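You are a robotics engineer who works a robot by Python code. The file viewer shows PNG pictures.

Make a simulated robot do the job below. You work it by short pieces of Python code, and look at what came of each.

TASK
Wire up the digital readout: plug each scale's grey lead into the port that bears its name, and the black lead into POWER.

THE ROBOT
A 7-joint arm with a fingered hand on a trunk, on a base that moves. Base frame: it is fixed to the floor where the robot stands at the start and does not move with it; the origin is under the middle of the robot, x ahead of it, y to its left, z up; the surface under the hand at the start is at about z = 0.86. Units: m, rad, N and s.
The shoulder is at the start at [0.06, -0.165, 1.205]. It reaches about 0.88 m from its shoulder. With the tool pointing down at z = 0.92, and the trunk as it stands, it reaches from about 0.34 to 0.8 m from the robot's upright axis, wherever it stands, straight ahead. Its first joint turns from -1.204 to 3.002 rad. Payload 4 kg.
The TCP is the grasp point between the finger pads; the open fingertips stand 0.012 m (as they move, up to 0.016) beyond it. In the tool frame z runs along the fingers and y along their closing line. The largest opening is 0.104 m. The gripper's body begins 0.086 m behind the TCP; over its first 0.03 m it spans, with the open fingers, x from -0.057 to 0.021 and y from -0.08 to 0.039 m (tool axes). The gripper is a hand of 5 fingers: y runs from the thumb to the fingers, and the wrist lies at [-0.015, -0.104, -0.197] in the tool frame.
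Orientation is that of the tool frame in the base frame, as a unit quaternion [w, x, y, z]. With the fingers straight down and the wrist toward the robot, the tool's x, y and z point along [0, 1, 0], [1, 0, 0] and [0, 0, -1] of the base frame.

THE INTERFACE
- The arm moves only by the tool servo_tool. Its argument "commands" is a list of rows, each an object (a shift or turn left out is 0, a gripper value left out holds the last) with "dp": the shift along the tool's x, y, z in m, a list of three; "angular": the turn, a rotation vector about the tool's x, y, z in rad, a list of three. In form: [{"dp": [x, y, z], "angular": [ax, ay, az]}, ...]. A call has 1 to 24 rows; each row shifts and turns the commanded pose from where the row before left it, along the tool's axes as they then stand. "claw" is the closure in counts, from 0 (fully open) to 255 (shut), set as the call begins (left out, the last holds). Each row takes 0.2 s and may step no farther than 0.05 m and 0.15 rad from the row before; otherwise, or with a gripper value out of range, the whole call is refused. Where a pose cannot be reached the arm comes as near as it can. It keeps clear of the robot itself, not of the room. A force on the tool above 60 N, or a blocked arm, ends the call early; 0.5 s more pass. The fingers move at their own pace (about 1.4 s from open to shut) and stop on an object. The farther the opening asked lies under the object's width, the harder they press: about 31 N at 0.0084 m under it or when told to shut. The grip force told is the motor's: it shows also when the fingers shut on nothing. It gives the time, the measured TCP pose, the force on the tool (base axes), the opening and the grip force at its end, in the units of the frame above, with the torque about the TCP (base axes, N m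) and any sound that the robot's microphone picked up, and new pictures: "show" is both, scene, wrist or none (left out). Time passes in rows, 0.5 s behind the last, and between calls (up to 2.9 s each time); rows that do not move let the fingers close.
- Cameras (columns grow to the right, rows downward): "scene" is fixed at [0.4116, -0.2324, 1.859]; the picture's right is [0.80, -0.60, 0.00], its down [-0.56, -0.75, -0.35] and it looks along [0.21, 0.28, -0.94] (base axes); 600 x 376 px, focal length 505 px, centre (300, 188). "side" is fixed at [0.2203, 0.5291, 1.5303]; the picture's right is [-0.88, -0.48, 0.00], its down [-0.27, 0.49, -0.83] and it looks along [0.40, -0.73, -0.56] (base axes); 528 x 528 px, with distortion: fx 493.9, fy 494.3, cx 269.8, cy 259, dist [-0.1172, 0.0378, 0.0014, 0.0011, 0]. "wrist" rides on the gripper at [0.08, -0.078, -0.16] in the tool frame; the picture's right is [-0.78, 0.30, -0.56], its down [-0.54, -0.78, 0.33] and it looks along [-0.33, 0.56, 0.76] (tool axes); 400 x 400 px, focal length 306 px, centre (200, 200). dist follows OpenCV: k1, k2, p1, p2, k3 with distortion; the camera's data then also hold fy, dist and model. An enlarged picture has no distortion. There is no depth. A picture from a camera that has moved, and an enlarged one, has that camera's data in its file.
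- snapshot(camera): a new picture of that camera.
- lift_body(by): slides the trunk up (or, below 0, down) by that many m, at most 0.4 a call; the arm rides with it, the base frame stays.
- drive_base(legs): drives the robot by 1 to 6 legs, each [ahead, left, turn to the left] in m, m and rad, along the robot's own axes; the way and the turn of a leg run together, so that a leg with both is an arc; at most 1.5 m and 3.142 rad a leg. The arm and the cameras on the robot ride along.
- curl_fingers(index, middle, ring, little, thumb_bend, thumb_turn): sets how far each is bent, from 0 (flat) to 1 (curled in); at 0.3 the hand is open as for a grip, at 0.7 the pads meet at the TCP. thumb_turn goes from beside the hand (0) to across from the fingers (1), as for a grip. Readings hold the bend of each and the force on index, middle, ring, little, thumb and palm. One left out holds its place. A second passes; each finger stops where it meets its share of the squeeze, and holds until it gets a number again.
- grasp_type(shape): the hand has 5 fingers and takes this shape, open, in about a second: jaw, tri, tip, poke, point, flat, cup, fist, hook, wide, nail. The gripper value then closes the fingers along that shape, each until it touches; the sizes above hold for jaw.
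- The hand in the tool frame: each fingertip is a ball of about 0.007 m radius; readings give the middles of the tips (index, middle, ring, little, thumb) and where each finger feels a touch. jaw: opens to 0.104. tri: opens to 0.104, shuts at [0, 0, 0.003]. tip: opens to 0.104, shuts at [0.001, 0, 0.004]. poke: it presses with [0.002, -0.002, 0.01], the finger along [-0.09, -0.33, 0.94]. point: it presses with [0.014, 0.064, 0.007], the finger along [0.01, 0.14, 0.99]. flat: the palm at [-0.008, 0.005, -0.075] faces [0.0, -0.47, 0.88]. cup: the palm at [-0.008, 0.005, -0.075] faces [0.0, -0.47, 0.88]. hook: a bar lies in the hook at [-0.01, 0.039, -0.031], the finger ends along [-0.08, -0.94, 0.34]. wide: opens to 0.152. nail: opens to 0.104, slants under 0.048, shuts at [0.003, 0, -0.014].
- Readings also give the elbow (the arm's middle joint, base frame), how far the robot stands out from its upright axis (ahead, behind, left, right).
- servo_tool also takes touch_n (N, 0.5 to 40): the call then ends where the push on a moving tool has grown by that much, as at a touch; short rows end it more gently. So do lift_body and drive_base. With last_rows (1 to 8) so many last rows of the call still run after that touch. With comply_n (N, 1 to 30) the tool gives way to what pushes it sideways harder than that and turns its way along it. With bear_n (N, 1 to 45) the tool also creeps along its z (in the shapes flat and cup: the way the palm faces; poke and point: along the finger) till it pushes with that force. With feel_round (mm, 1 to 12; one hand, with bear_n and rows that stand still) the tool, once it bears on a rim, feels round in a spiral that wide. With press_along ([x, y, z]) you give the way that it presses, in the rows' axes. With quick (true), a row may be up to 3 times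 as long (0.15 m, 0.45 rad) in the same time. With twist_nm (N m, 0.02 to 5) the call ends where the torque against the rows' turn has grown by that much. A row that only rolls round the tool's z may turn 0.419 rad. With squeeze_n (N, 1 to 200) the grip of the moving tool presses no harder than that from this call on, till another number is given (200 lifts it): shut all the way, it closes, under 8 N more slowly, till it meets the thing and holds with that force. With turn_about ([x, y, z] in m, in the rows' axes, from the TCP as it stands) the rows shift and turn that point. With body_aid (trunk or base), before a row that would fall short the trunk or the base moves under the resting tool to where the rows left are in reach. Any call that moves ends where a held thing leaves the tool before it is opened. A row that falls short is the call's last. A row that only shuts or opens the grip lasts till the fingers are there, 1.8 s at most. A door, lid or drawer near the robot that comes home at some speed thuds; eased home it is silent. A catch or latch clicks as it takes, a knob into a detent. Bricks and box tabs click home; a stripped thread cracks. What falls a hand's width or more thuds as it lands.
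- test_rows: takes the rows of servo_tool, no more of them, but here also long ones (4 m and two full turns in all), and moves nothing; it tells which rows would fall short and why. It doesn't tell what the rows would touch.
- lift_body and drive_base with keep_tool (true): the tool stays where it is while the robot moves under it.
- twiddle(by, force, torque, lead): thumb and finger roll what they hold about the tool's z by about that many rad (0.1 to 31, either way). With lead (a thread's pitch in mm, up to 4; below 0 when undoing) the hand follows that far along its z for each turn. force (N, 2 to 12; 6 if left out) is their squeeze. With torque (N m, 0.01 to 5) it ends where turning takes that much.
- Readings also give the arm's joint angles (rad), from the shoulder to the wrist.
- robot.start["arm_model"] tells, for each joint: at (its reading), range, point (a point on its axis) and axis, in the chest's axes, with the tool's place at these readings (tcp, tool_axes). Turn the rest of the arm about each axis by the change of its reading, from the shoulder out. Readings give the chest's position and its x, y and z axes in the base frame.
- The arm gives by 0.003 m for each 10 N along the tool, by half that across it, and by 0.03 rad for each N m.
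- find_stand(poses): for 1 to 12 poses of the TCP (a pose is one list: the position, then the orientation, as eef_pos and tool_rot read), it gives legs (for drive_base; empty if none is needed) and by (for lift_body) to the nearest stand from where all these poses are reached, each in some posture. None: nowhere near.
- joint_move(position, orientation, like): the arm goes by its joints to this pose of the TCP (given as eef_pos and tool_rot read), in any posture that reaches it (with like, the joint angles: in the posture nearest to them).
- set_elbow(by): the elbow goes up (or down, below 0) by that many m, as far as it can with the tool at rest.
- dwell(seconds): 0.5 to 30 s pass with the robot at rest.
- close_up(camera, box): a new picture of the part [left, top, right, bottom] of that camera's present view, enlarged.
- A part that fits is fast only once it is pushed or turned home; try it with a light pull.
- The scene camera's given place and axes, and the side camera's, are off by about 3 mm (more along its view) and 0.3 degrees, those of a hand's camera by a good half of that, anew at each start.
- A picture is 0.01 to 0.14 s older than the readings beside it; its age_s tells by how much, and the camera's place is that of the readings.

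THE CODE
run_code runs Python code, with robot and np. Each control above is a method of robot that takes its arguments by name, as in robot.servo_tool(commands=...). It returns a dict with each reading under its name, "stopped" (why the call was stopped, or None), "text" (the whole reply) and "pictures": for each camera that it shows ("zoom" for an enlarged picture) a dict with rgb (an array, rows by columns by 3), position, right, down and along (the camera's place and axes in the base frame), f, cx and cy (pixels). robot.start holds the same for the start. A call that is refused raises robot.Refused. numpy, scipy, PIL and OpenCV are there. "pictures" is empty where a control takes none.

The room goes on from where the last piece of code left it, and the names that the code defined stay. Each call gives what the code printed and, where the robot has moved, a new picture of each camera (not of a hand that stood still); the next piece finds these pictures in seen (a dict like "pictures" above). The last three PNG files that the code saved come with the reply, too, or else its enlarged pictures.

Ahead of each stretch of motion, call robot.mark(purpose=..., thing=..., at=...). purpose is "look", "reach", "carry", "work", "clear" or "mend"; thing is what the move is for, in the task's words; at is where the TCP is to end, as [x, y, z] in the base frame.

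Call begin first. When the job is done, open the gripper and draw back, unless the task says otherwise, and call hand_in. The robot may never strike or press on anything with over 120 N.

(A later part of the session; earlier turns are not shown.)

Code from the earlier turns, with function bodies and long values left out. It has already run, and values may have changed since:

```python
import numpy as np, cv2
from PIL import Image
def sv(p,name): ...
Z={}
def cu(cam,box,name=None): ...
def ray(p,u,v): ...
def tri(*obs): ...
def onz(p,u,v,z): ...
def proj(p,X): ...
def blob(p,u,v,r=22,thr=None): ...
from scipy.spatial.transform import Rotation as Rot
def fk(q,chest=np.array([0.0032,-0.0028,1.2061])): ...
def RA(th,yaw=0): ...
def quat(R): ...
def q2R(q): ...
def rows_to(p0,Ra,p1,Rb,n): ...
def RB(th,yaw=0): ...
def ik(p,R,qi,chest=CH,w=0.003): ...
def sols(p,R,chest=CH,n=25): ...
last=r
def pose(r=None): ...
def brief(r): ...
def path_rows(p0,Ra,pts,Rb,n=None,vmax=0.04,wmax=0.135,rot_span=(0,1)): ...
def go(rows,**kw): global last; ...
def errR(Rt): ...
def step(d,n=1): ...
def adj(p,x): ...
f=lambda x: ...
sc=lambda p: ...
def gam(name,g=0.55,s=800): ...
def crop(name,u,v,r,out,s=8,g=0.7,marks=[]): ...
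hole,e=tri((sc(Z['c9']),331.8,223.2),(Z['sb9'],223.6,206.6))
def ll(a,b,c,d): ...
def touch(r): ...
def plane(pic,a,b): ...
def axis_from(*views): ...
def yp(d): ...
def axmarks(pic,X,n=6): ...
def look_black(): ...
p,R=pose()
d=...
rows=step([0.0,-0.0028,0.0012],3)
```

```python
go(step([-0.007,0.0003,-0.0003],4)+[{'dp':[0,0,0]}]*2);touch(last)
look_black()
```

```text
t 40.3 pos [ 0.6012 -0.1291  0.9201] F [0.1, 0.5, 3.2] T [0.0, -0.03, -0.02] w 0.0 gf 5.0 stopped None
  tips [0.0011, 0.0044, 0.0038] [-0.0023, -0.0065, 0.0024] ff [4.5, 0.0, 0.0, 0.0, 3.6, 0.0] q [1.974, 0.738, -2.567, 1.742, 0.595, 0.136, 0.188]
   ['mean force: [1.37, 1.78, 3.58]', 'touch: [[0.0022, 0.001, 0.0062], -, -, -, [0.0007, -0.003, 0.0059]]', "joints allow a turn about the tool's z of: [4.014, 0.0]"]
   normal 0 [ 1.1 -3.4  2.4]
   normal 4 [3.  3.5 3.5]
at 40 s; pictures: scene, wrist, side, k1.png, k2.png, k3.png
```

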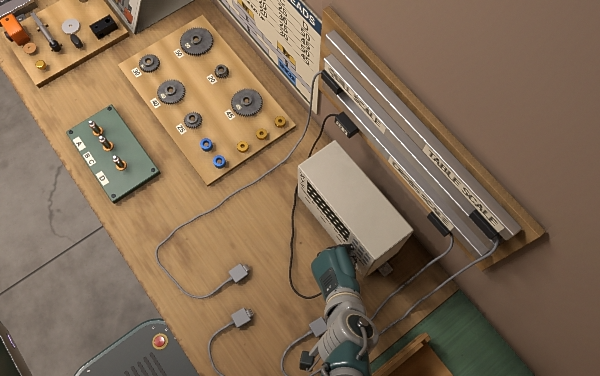

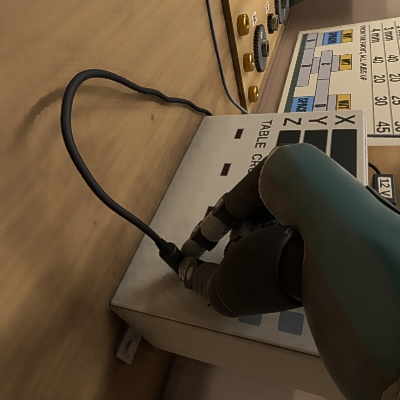

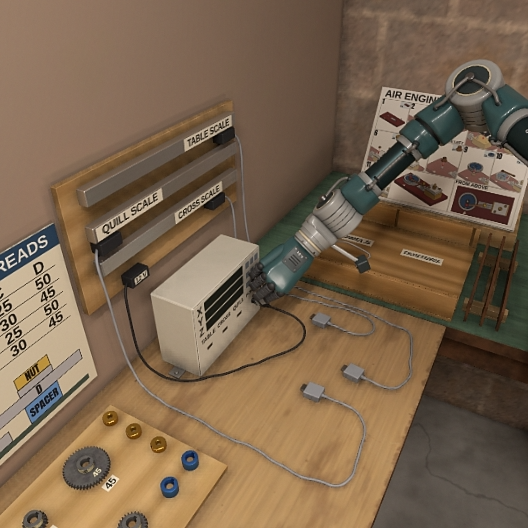

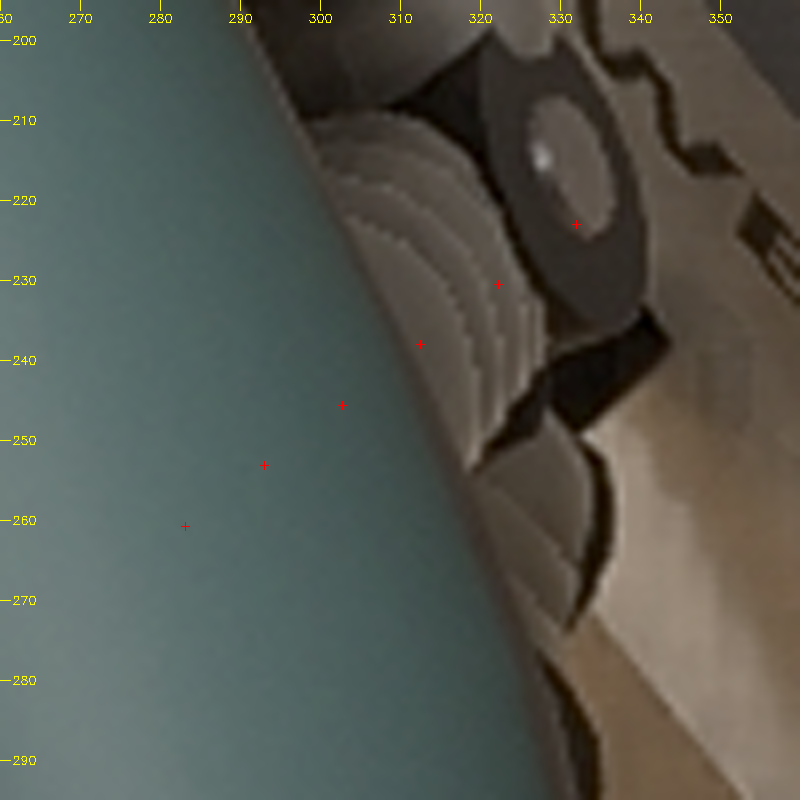

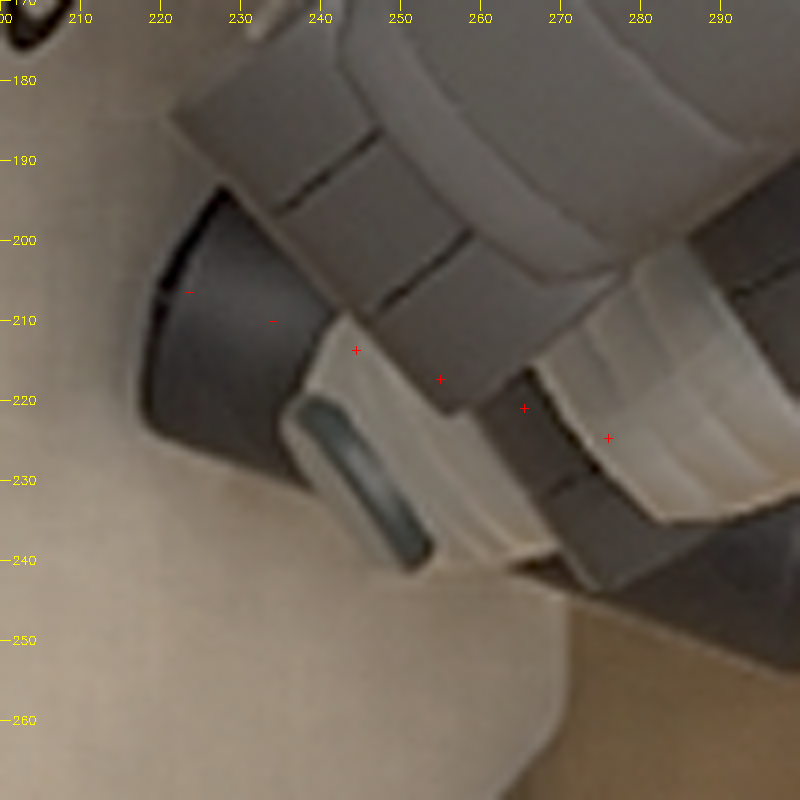

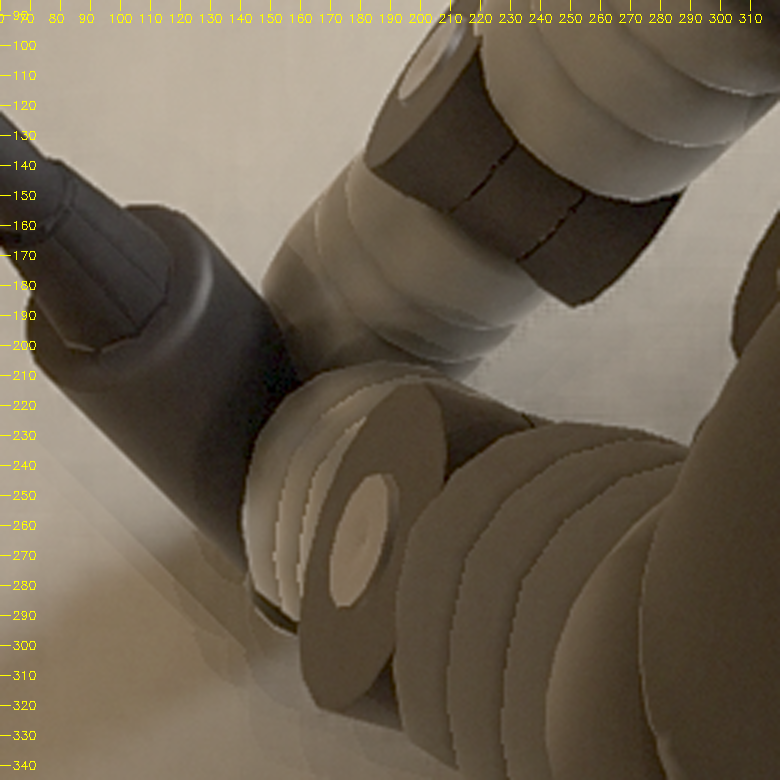

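```python
robot.mark(purpose='clear',thing='black lead',at=[0.595,-0.128,0.917])
go([{'dp':[0,0,0]}],claw=190)
look_black()
```

```text
t 42.4 pos [ 0.602  -0.1286  0.9208] F [-0.2, 0.6, -0.4] T [-0.04, -0.03, 0.02] w 0.0256 gf 0.0 stopped None
  tips [0.0, 0.0195, 0.004] [0.0, -0.0211, 0.003] ff [0.0, 0.0, 0.0, 0.0, 0.0, 0.0] q [1.979, 0.737, -2.571, 1.744, 0.597, 0.14, 0.194]
   ['mean force: [-0.17, 0.24, 0.11]', "joints allow a turn about the tool's z of: [4.014, 0.0]"]
at 42 s; pictures: scene, wrist, side, k1.png, k2.png, k3.png
```

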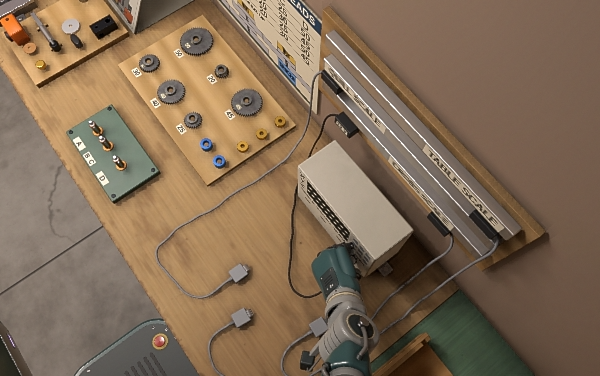

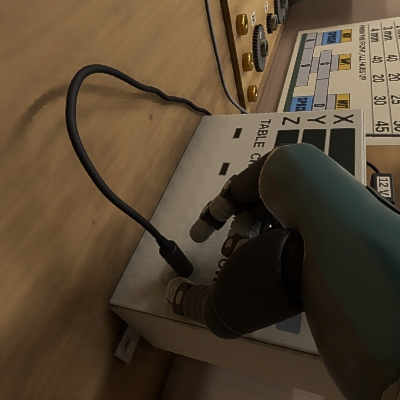

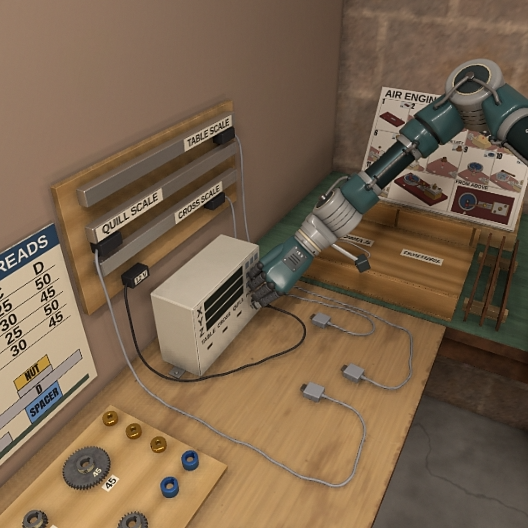

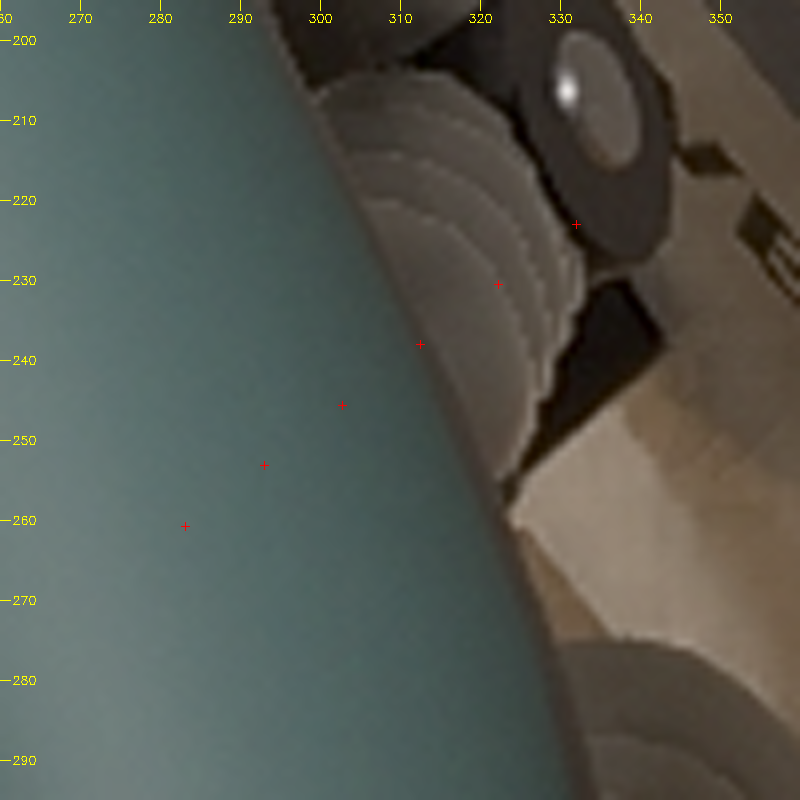

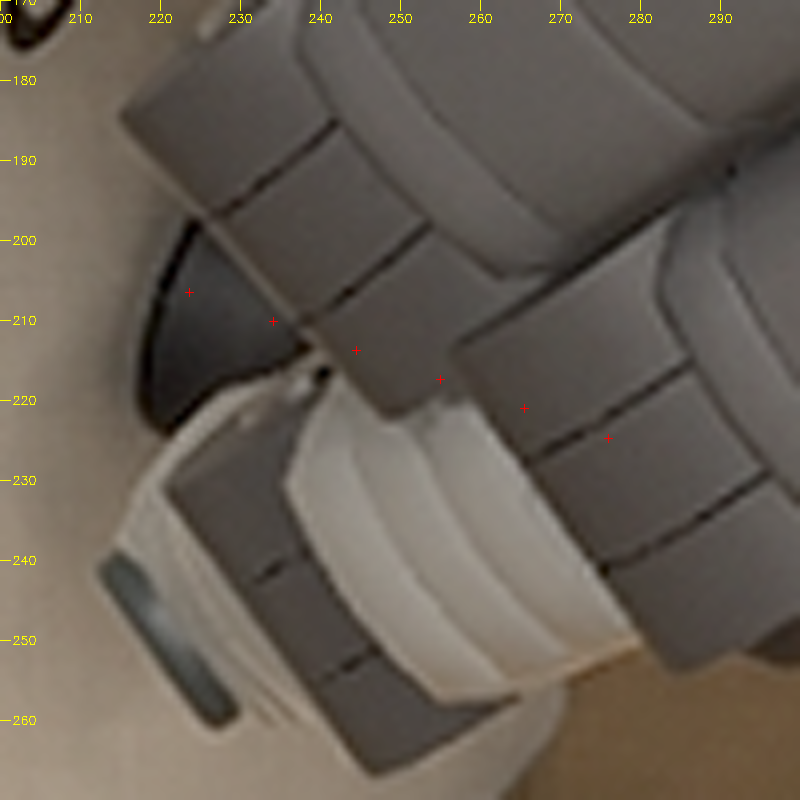

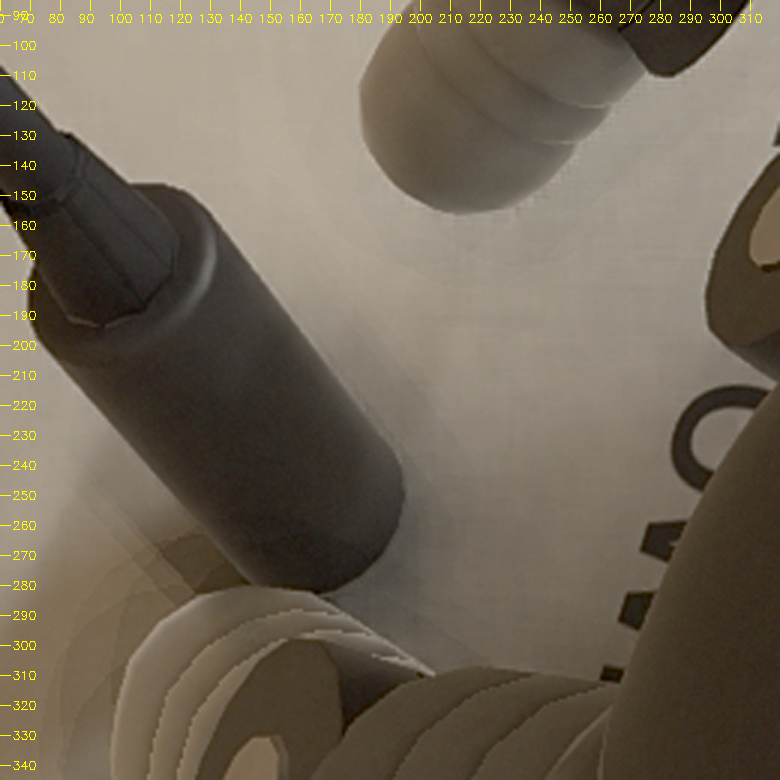

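```python
d=axis_from((Z['wb15'],((131,160),(190,238)),((75,204),(141,277))),(sc(Z['c15']),((343.3,238.3),(325,254)),((343.3,238.3),(325,254))));print(yp(d))
def circ(c,d,r=0.0057,n=24):
    a=np.cross(d,[0,0,1.]);a/=np.linalg.norm(a);b=np.cross(d,a)
    return [c+r*(np.cos(t)*a+np.sin(t)*b) for t in np.linspace(0,2*np.pi,n,endpoint=False)]
cc=circ(hole,np.array([1.,0,0]))
crop('c15',330,235,30,'k1',s=12,marks=[proj(sc(Z['c15']),x) for x in cc]);crop('sb15',228,210,30,'k2',s=12,marks=[proj(Z['sb15'],x) for x in cc])
```

```text
(np.float64(2.2), np.float64(5.8))
at 42 s; pictures: k1.png, k2.png
```

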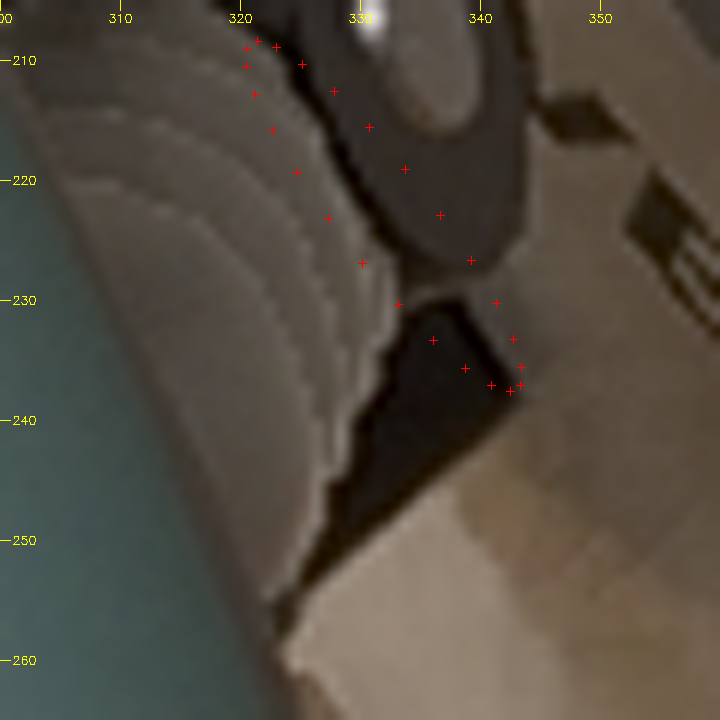

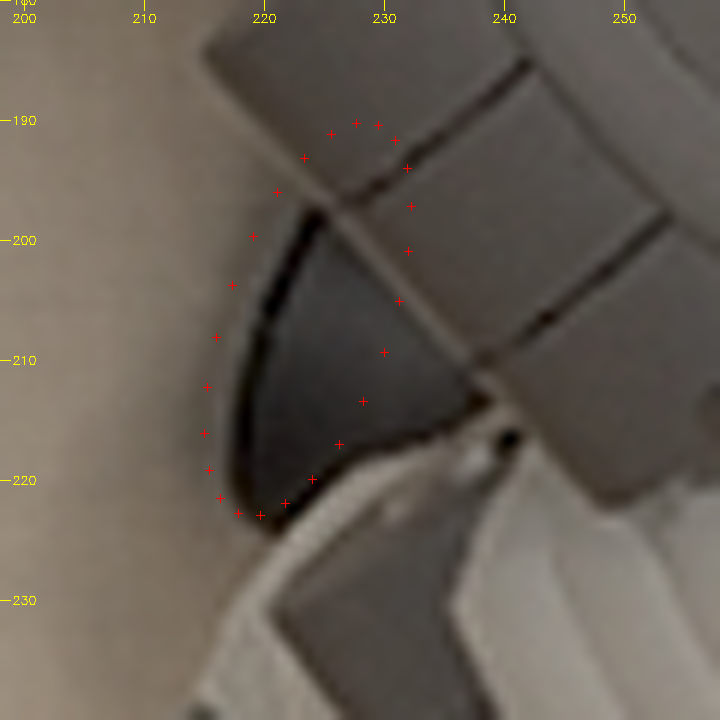

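```python
cu('side',[295,350,383,438],'h2');cu('scene',[205,255,305,335],'c16')
crop('h2',110,245,90,'k1',s=5);crop('c16',180,90,70,'k2',s=6)
print(Z['c16']['rgb'].shape,np.abs(Z['h2']['rgb'].astype(float)-Z['h']['rgb']).mean())
cu('scene',[205,255,305,335],'c16');
```

```text
(376, 600, 3) 2.2798415021426384
at 42 s; pictures: k1.png, k2.png, c16.png
```

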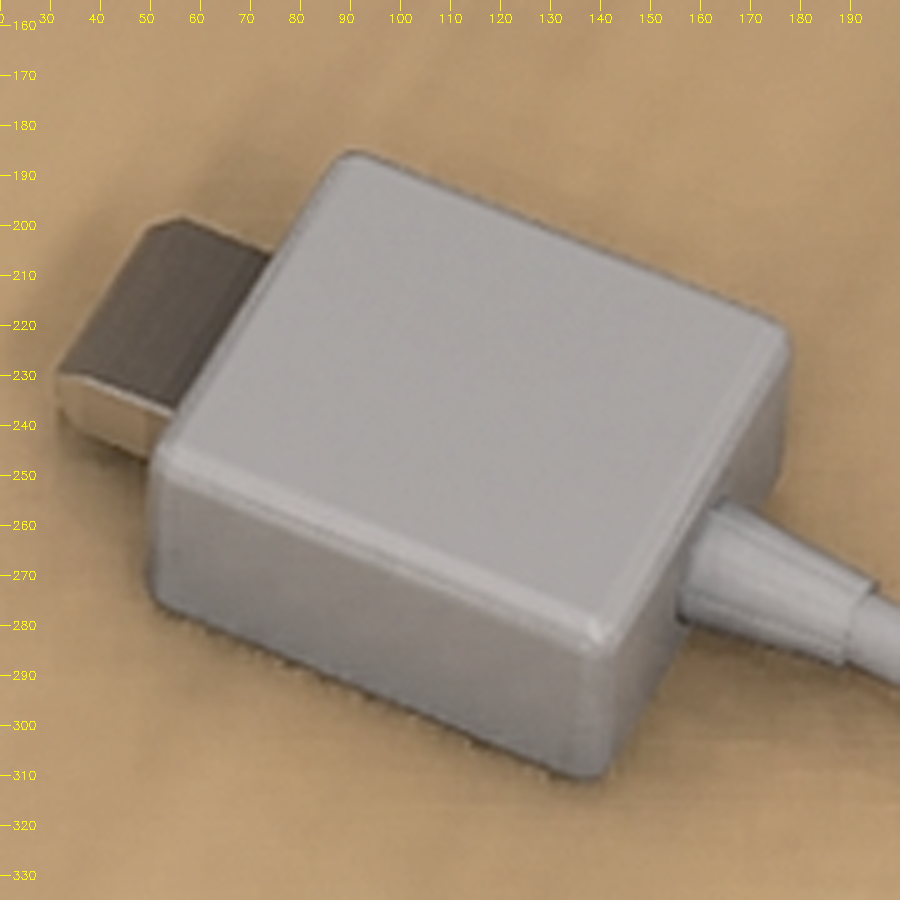

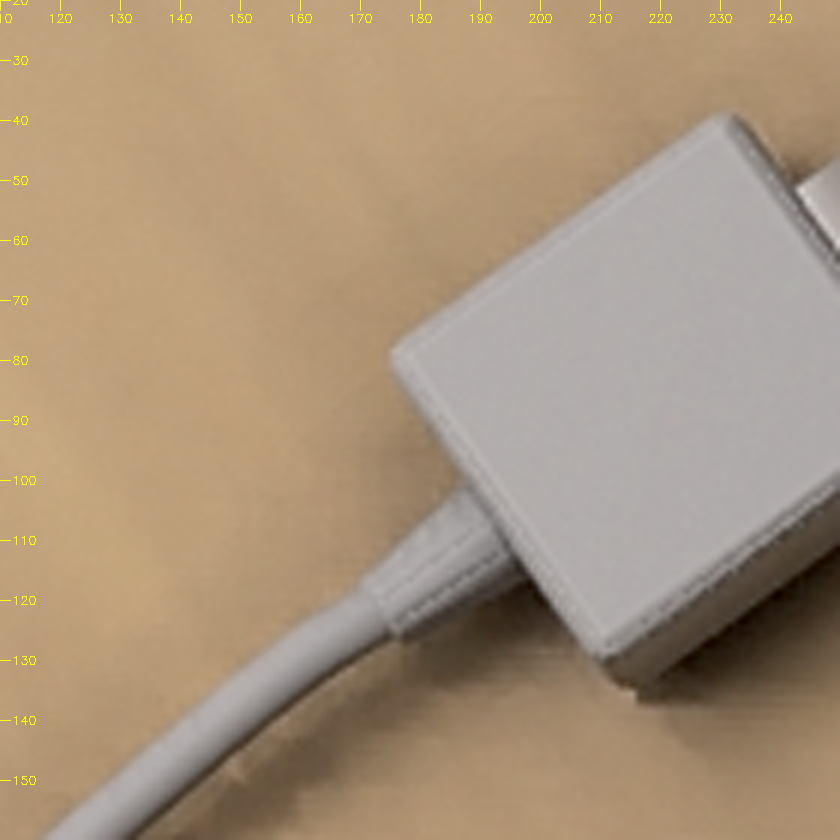

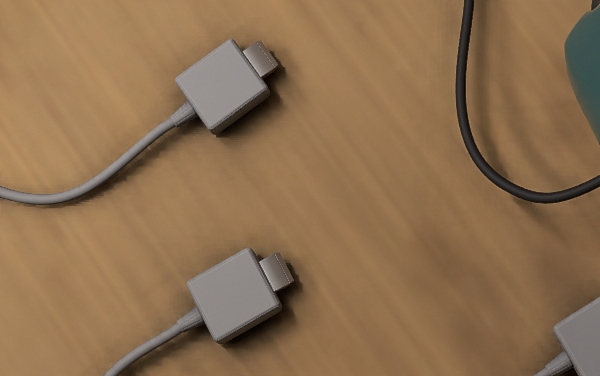

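```python
crop('c16',228,85,60,'k1',s=7)
S2=Z['h2'];C2=sc(Z['c16'])
top=[tri((S2,*a),(C2,*b)) for a,b in [((90,186),(269,91)),((177,222),(210.5,128.5)),((139.5,282),(176.5,79)),((53,246),(231,40))]]
for t in top: print(t)
Q=np.array([t[0] for t in top]);d=(Q[0]-Q[1])+(Q[3]-Q[2]);print(Q.mean(0),yp(d), yp(np.cross((Q[3]-Q[0])+(Q[2]-Q[1]),[0,0,1])))
def plug_lines(c,Rp,L=0.030,W=0.028,H=0.014,tl=0.010,tw=0.0155,th=0.0045):
    out=[]
    for (x0,x1,w,h) in ((-L/2,L/2,W,H),(L/2,L/2+tl,tw,th)):
        V={(i,j,k):c+Rp@np.array([(x0,x1)[i],(j-.5)*w,(k-.5)*h]) for i in(0,1) for j in(0,1) for k in(0,1)}
        for a in V:
            for b in V:
                if a<b and sum(abs(np.subtract(a,b)))==1: out.append((V[a],V[b]))
    return out
def overlay(name,pic,lines,u,v,r,out,s=6,g=0.7):
    crop(name,u,v,r,out,s=s,g=g);c=np.array(Image.open(out+'.png'));u0,v0=max(int(u-r),0),max(int(v-r),0)
    for a,b in lines:
        A=(proj(pic,a)-[u0,v0])*s;B=(proj(pic,b)-[u0,v0])*s
        cv2.line(c,tuple(np.round(A).astype(int).tolist()),tuple(np.round(B).astype(int).tolist()),(255,0,0),1,cv2.LINE_AA)
    Image.fromarray(c).save(out+'.png')
Rz=lambda a:Rot.from_euler('z',a,degrees=True).as_matrix()
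cq=Q.mean(0)-[0,0,0.0066]
ln=plug_lines(cq,Rz(-1.3))
overlay('h2',S2,ln,110,245,90,'k1',s=5);overlay('c16',C2,ln,228,85,60,'k2',s=7);overlay('wq',Z['wq'],ln,200,200,200,'k3',s=2)
```

```text
(array([ 0.4401, -0.0213,  0.8747]), [0.4, 0.4])
(array([ 0.4116, -0.0197,  0.8761]), [0.6, 0.6])
(array([0.4121, 0.0058, 0.876 ]), [0.5, 0.5])
(array([0.4397, 0.0056, 0.8759]), [0.5, 0.5])
[ 0.4259 -0.0074  0.8757] (np.float64(-1.9), np.float64(-1.6)) (np.float64(-0.2), np.float64(0.0))
at 42 s; pictures: k1.png, k2.png, k3.png
```

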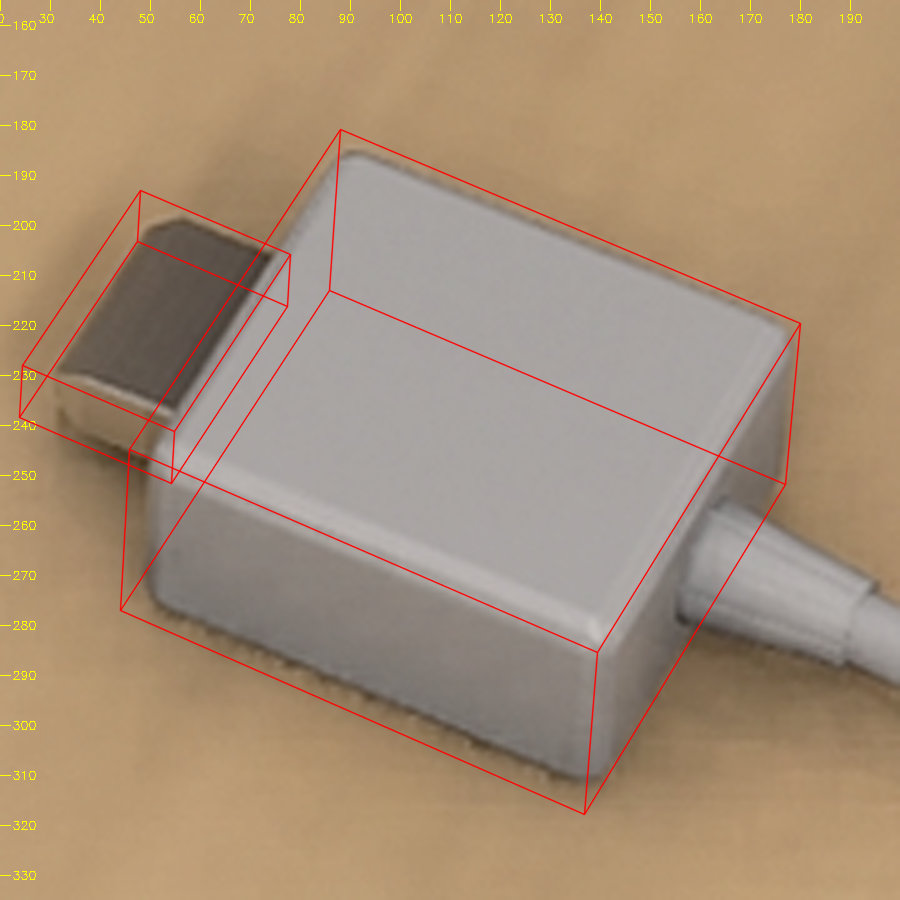

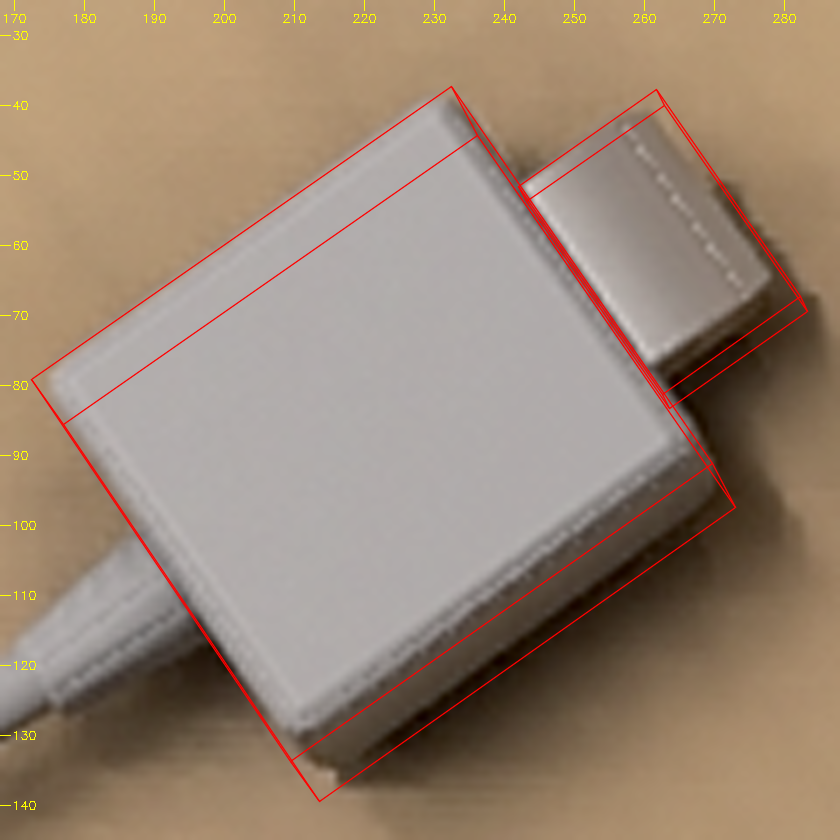

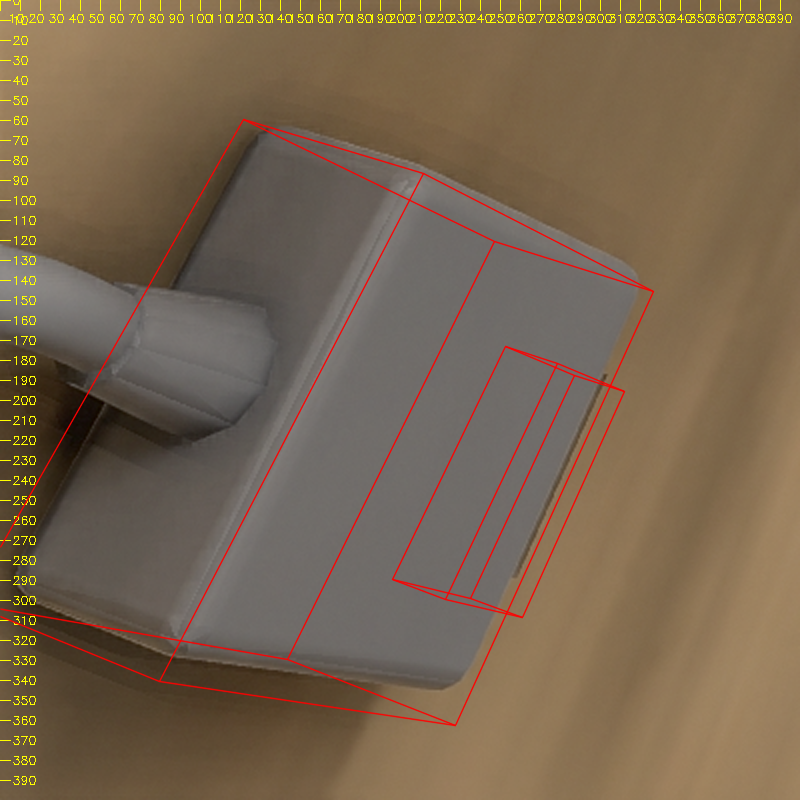

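```python
PL=dict(L=0.029,W=0.027,H=0.013,tl=0.009,tw=0.014,th=0.0045)
p,R=pose()
TH=50
cq=np.array([0.4254,-0.0067,0.8685]);Rt=RB(TH,-0.8)
MID=np.array([0.0003,-0.0008,0.0037])
G=cq+Rz(-0.8)@np.array([-0.0045,0,0]);G[2]=0.8695
tgt=G-Rt@MID;print(tgt)
rows=path_rows(p,R,[p+[-0.025,0,0.045],[0.47,-0.03,0.97],tgt+[-0.005,0,0.06],tgt+[0,0,0.005]],Rt,vmax=0.03,rot_span=(0.1,0.85))
print(len(rows),robot.test_rows(commands=rows)['text'])
robot.mark(purpose='reach',thing='QUILL scale plug',at=tgt.tolist())
go(rows,claw=150);print(errR(Rt))
cu('wrist',[130,190,260,320],'w20');cu('scene',[205,245,305,308],'c20');cu('side',[215,265,303,353],'s20')
overlay('w20',Z['w20'],plug_lines(cq,Rz(-.8),**PL),200,200,200,'k1',s=2,g=.55);gam('c20',g=.7);crop('s20',260,220,60,'k2',s=6,marks=[proj(Z['s20'],x) for x in cc])
```

```text
[ 0.4183 -0.0058  0.8721]
13 every row is in reach
fingertips at the last pose, as now bent (base frame): [[0.42, 0.014, 0.871], [0.386, -0.009, 0.911], [0.391, -0.012, 0.928], [0.392, -0.013, 0.941], [0.419, -0.027, 0.872]]
t 45.4 pos [ 0.4161 -0.0052  0.8742] F [-0.7, -0.2, -0.4] T [0.03, 0.01, 0.01] w 0.0409 gf 0.0 stopped None
  tips [-0.0009, 0.0284, 0.0039] [0.0004, -0.0289, 0.0029] ff [0.0, 0.0, 0.0, 0.0, 0.0, 0.1] q [1.323, 0.805, -2.122, 2.34, -0.257, -0.873, 0.497]
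   ["joints allow a turn about the tool's z of: [3.665, -3.665]"]
[-0.0838 -0.054  -0.3769]
at 45 s; pictures: scene, wrist, side, k1.png, c20.png, k2.png
```

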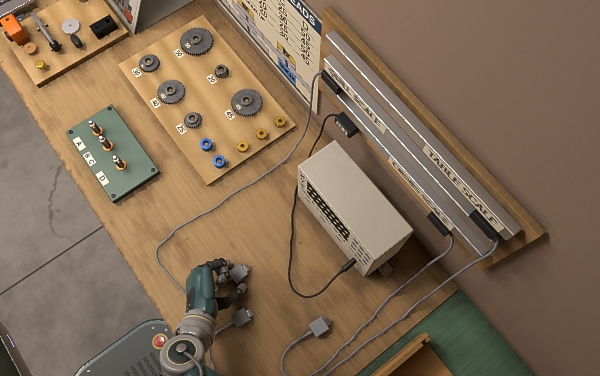

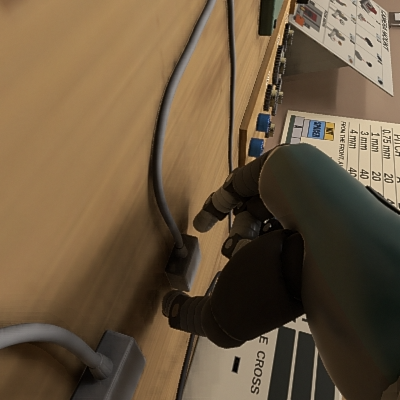

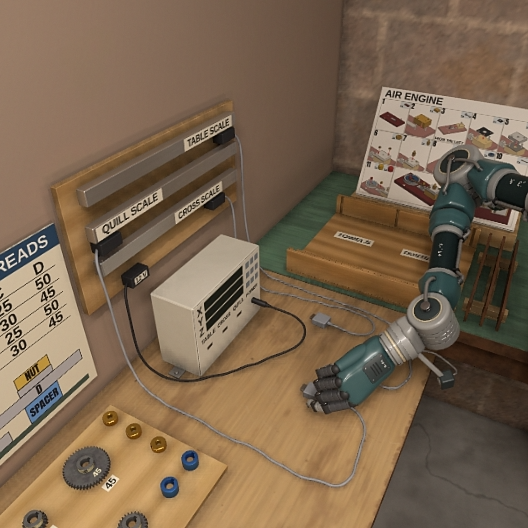

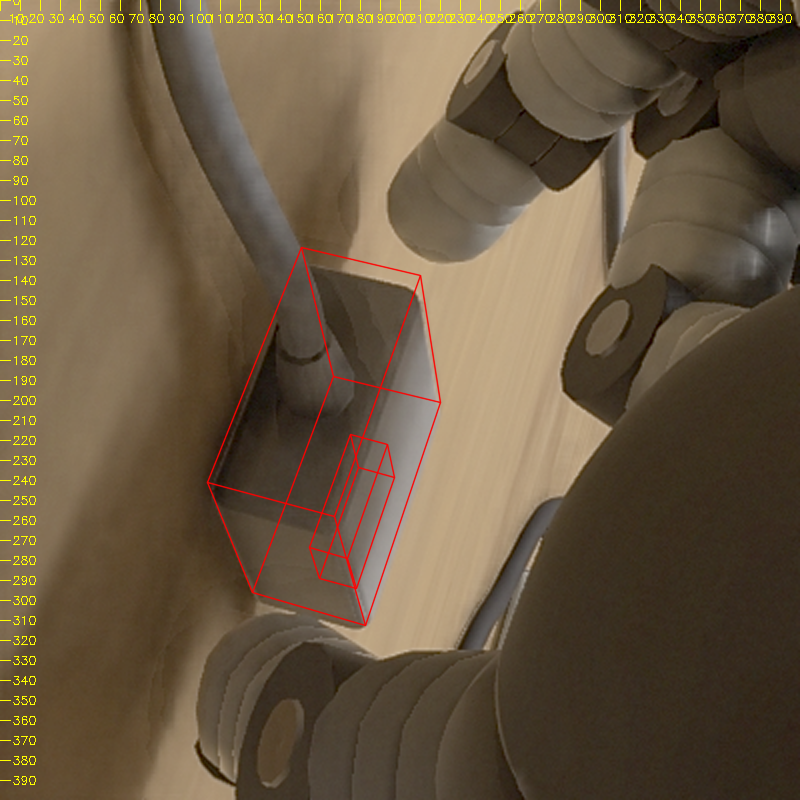

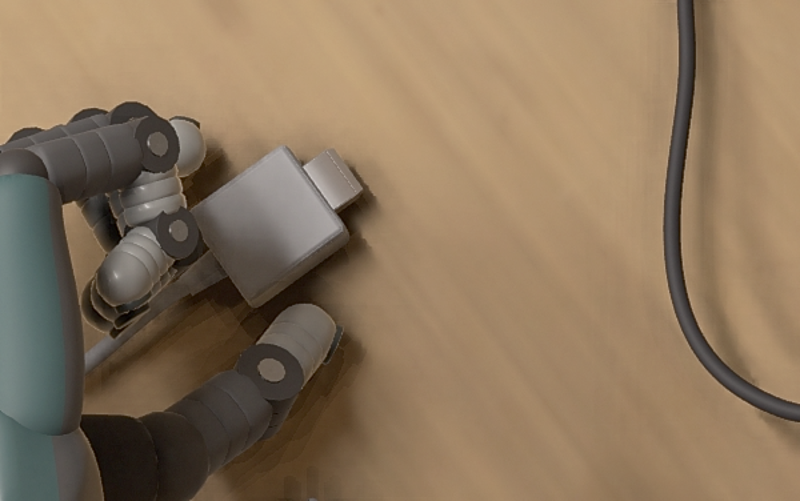

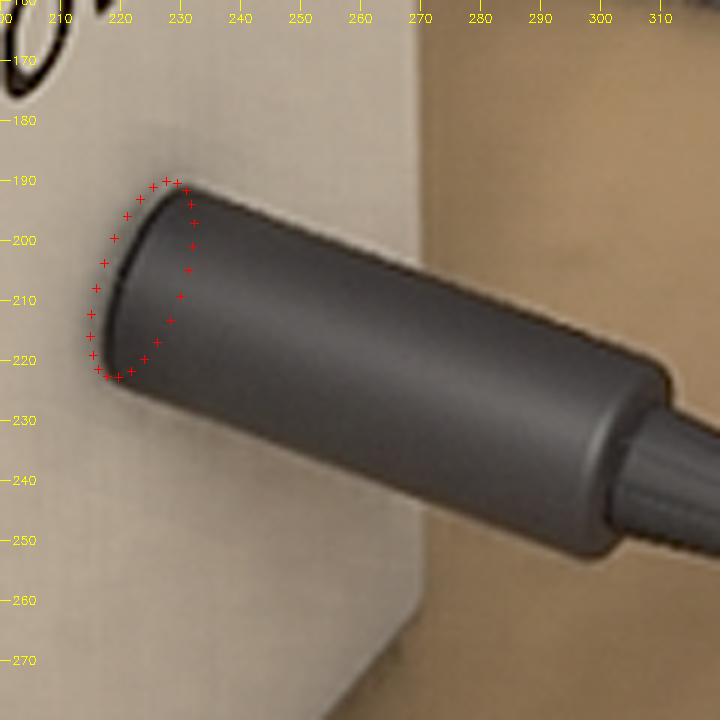

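```python
go(step([0.0022,-0.0009,-0.001])+step([0,0,-0.004],3),touch_n=2)
go([{'dp':[0,0,0]}]*3,claw=255,squeeze_n=12);touch(last)
cu('wrist',[130,190,260,320],'w21');cu('scene',[205,245,305,308],'c21')
overlay('w21',Z['w21'],plug_lines(cq,Rz(-.8),**PL),200,200,200,'k1',s=2,g=.55);gam('c21',g=.7)
```

```text
t 46.9 pos [ 0.4189 -0.0067  0.8703] F [0.5, -1.4, 2.0] T [-0.01, -0.02, 0.03] w 0.0429 gf 0.1 stopped stopped in row 4: the force on the tool changed by as much as was asked; the commanded pose now lies on the row's line, as far along as the tool got
  tips [-0.0009, 0.0284, 0.0039] [0.0004, -0.0289, 0.0029] ff [0.9, 0.1, 0.0, 0.1, 0.5, 0.0] q [1.312, 0.81, -2.121, 2.328, -0.267, -0.859, 0.501]
   ['touch: [[0.0029, 0.0308, 0.0118], -, -, -, [0.0029, -0.0329, 0.0119]]', "joints allow a turn about the tool's z of: [3.665, -3.665]", "stopped in row 4: the force on the tool changed by as much as was asked; the commanded pose now lies on the row's line, as far along as the tool got"]
t 48.0 pos [ 0.4188 -0.0066  0.8704] F [0.5, -0.1, 2.5] T [0.02, 0.01, -0.01] w 0.0218 gf 6.9 stopped None
  tips [-0.0007, 0.0215, 0.0046] [-0.0012, -0.0199, 0.0032] ff [2.3, 0.0, 0.0, 0.0, 1.9, 0.0] q [1.312, 0.81, -2.121, 2.328, -0.267, -0.859, 0.499]
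   ['mean force: [-0.13, 0.04, 1.63]', 'touch: [[0.0012, 0.0185, 0.0078], -, -, -, [-0.0002, -0.0156, 0.0058]]', "joints allow a turn about the tool's z of: [3.665, -3.665]"]
   normal 0 [ 1.9 -3.   3.2]
   normal 4 [1.  4.3 2.6]
at 48 s; pictures: scene, wrist, side, w21.png, k1.png, c21.png
```

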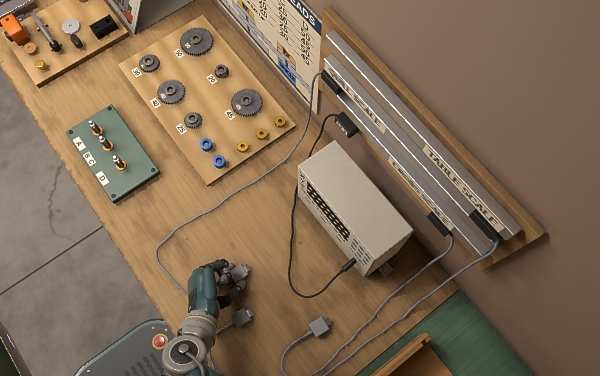

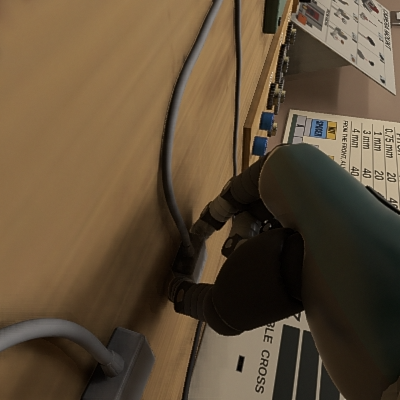

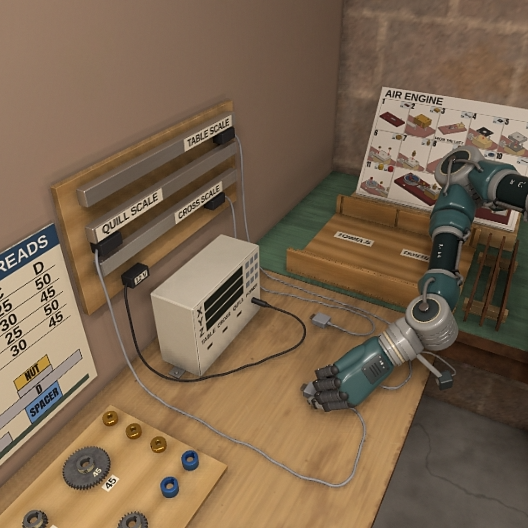

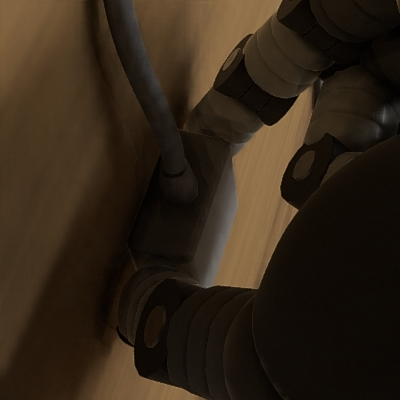

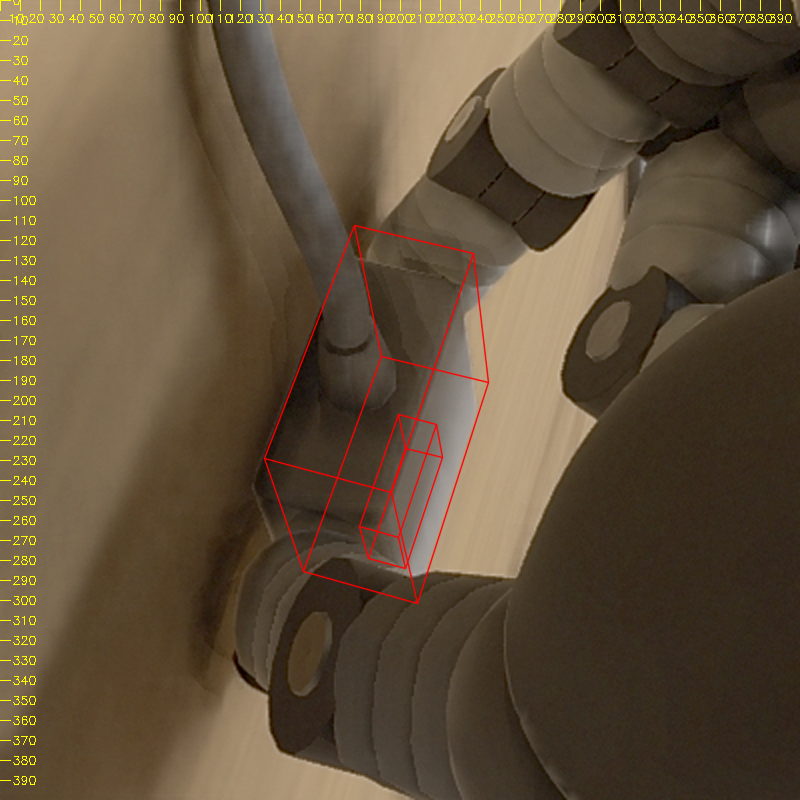

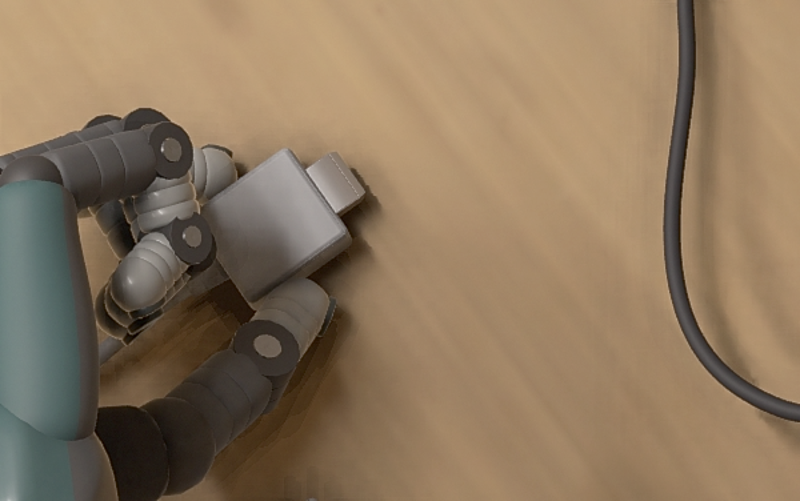

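```python
p,R=pose()
Rt=RB(TH,0)
Gt=np.array([0.618-0.028-0.010,-0.0785,0.9130])
tgt=Gt-Rt@MID;print(tgt)
robot.mark(purpose='carry',thing='QUILL scale plug',at=tgt.tolist())
go([{'dp':[0,0,0]}]*2+step([0,0,0.003])+step([0.001,0,0.009]),claw=255,squeeze_n=20);touch(last)
if min(last['finger forces'][0],last['finger forces'][4])>5:
    p,R=pose()
    rows=path_rows(p,R,[p+[0.02,0,0.05],[0.52,-0.078,0.935],tgt],Rt,vmax=0.025)
    go(rows);touch(last);print(errR(Rt))
cu('wrist',[130,190,260,320],'w22');cu('scene',[280,205,380,268],'c22');cu('side',[205,275,293,363],'s22');gam('w22')
```

```text
[ 0.5774 -0.0777  0.9156]
t 49.3 pos [ 0.4184 -0.0074  0.8828] F [-0.1, -0.4, -0.9] T [-0.02, 0.0, 0.0] w 0.0233 gf 8.6 stopped None
  tips [-0.0003, 0.0186, 0.0034] [0.0002, -0.0189, 0.0035] ff [8.9, 0.1, 0.0, 0.0, 8.9, 0.0] q [1.344, 0.819, -2.115, 2.353, -0.227, -0.862, 0.483]
   ['touch: [[0.0002, 0.0136, 0.0039], -, -, -, [-0.0003, -0.0137, 0.003]]', "joints allow a turn about the tool's z of: [3.665, -3.665]"]
   normal 0 [ 0.5 -5.   0.5]
   normal 4 [-0.5  5.2 -0.5]
t 52.0 pos [ 0.5787 -0.0762  0.9147] F [0.7, 0.4, -0.8] T [-0.01, -0.01, 0.01] w 0.0234 gf 9.0 stopped None
  tips [-0.0003, 0.0186, 0.0034] [0.0002, -0.0189, 0.0035] ff [8.8, 0.1, 0.1, 0.1, 9.0, 0.1] q [1.621, 0.888, -2.129, 1.946, 0.058, -0.278, 0.393]
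   ['touch: [[0.0001, 0.0139, 0.0038], -, -, -, [0.0004, -0.0138, 0.0023]]', "joints allow a turn about the tool's z of: [3.84, -0.349]"]
   normal 0 [ 0.4 -4.7  0.4]
   normal 4 [ 0.2  5.1 -1.2]
[ 0.3047  0.0493 -0.1109]
at 52 s; pictures: scene, wrist, side, c22.png, s22.png, w22.png
```

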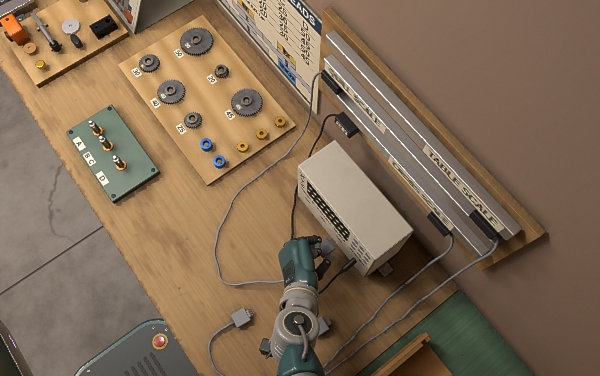

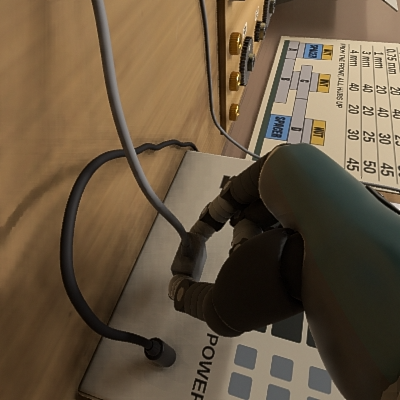

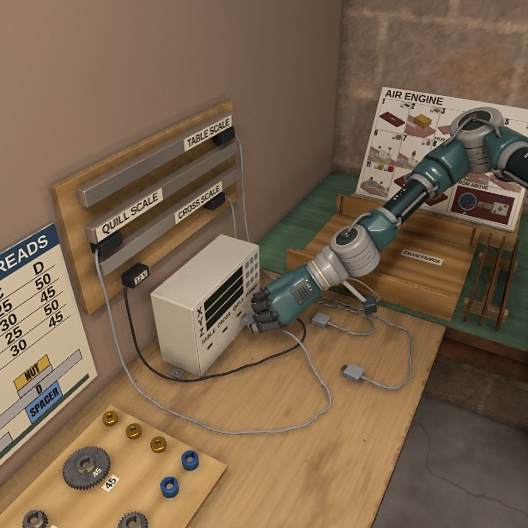

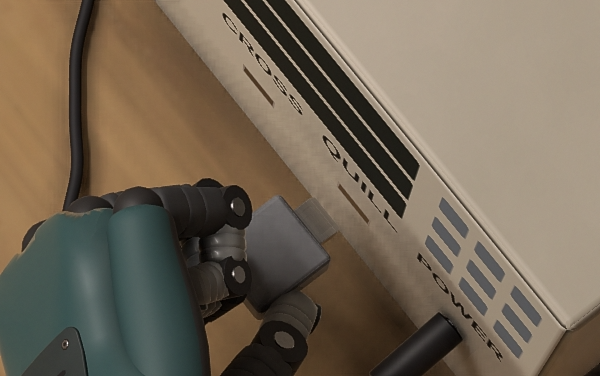

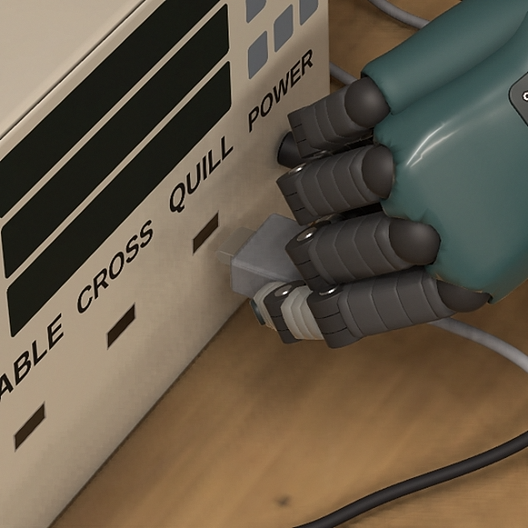

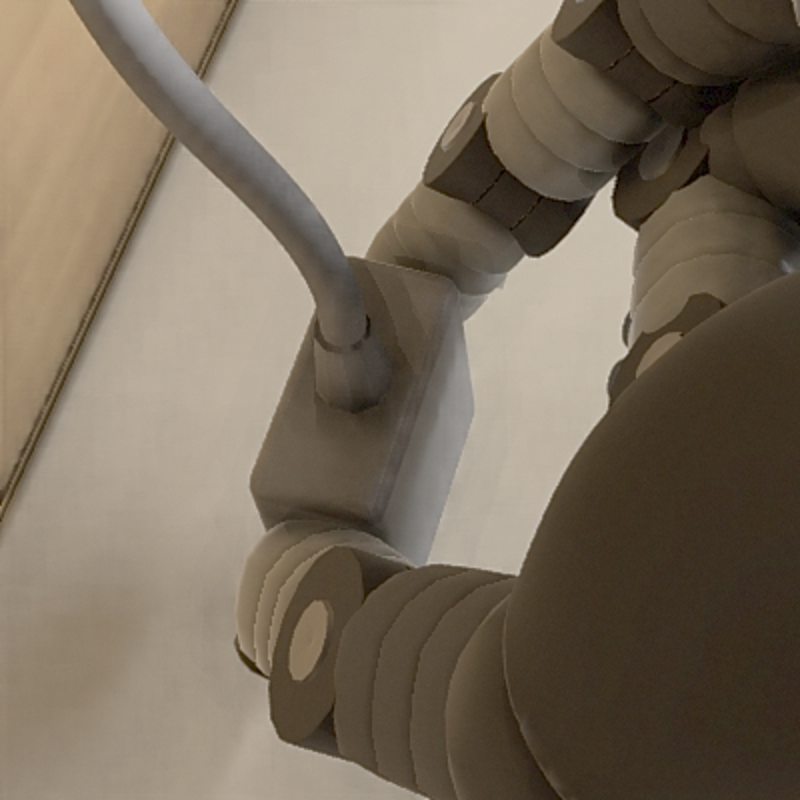

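```python
crop('c22',310,240,75,'k1',s=6);crop('s22',245,255,60,'k2',s=7);crop('w22',180,205,90,'k3',s=5,g=.55)
```

```text
at 52 s; pictures: k1.png, k2.png, k3.png
```

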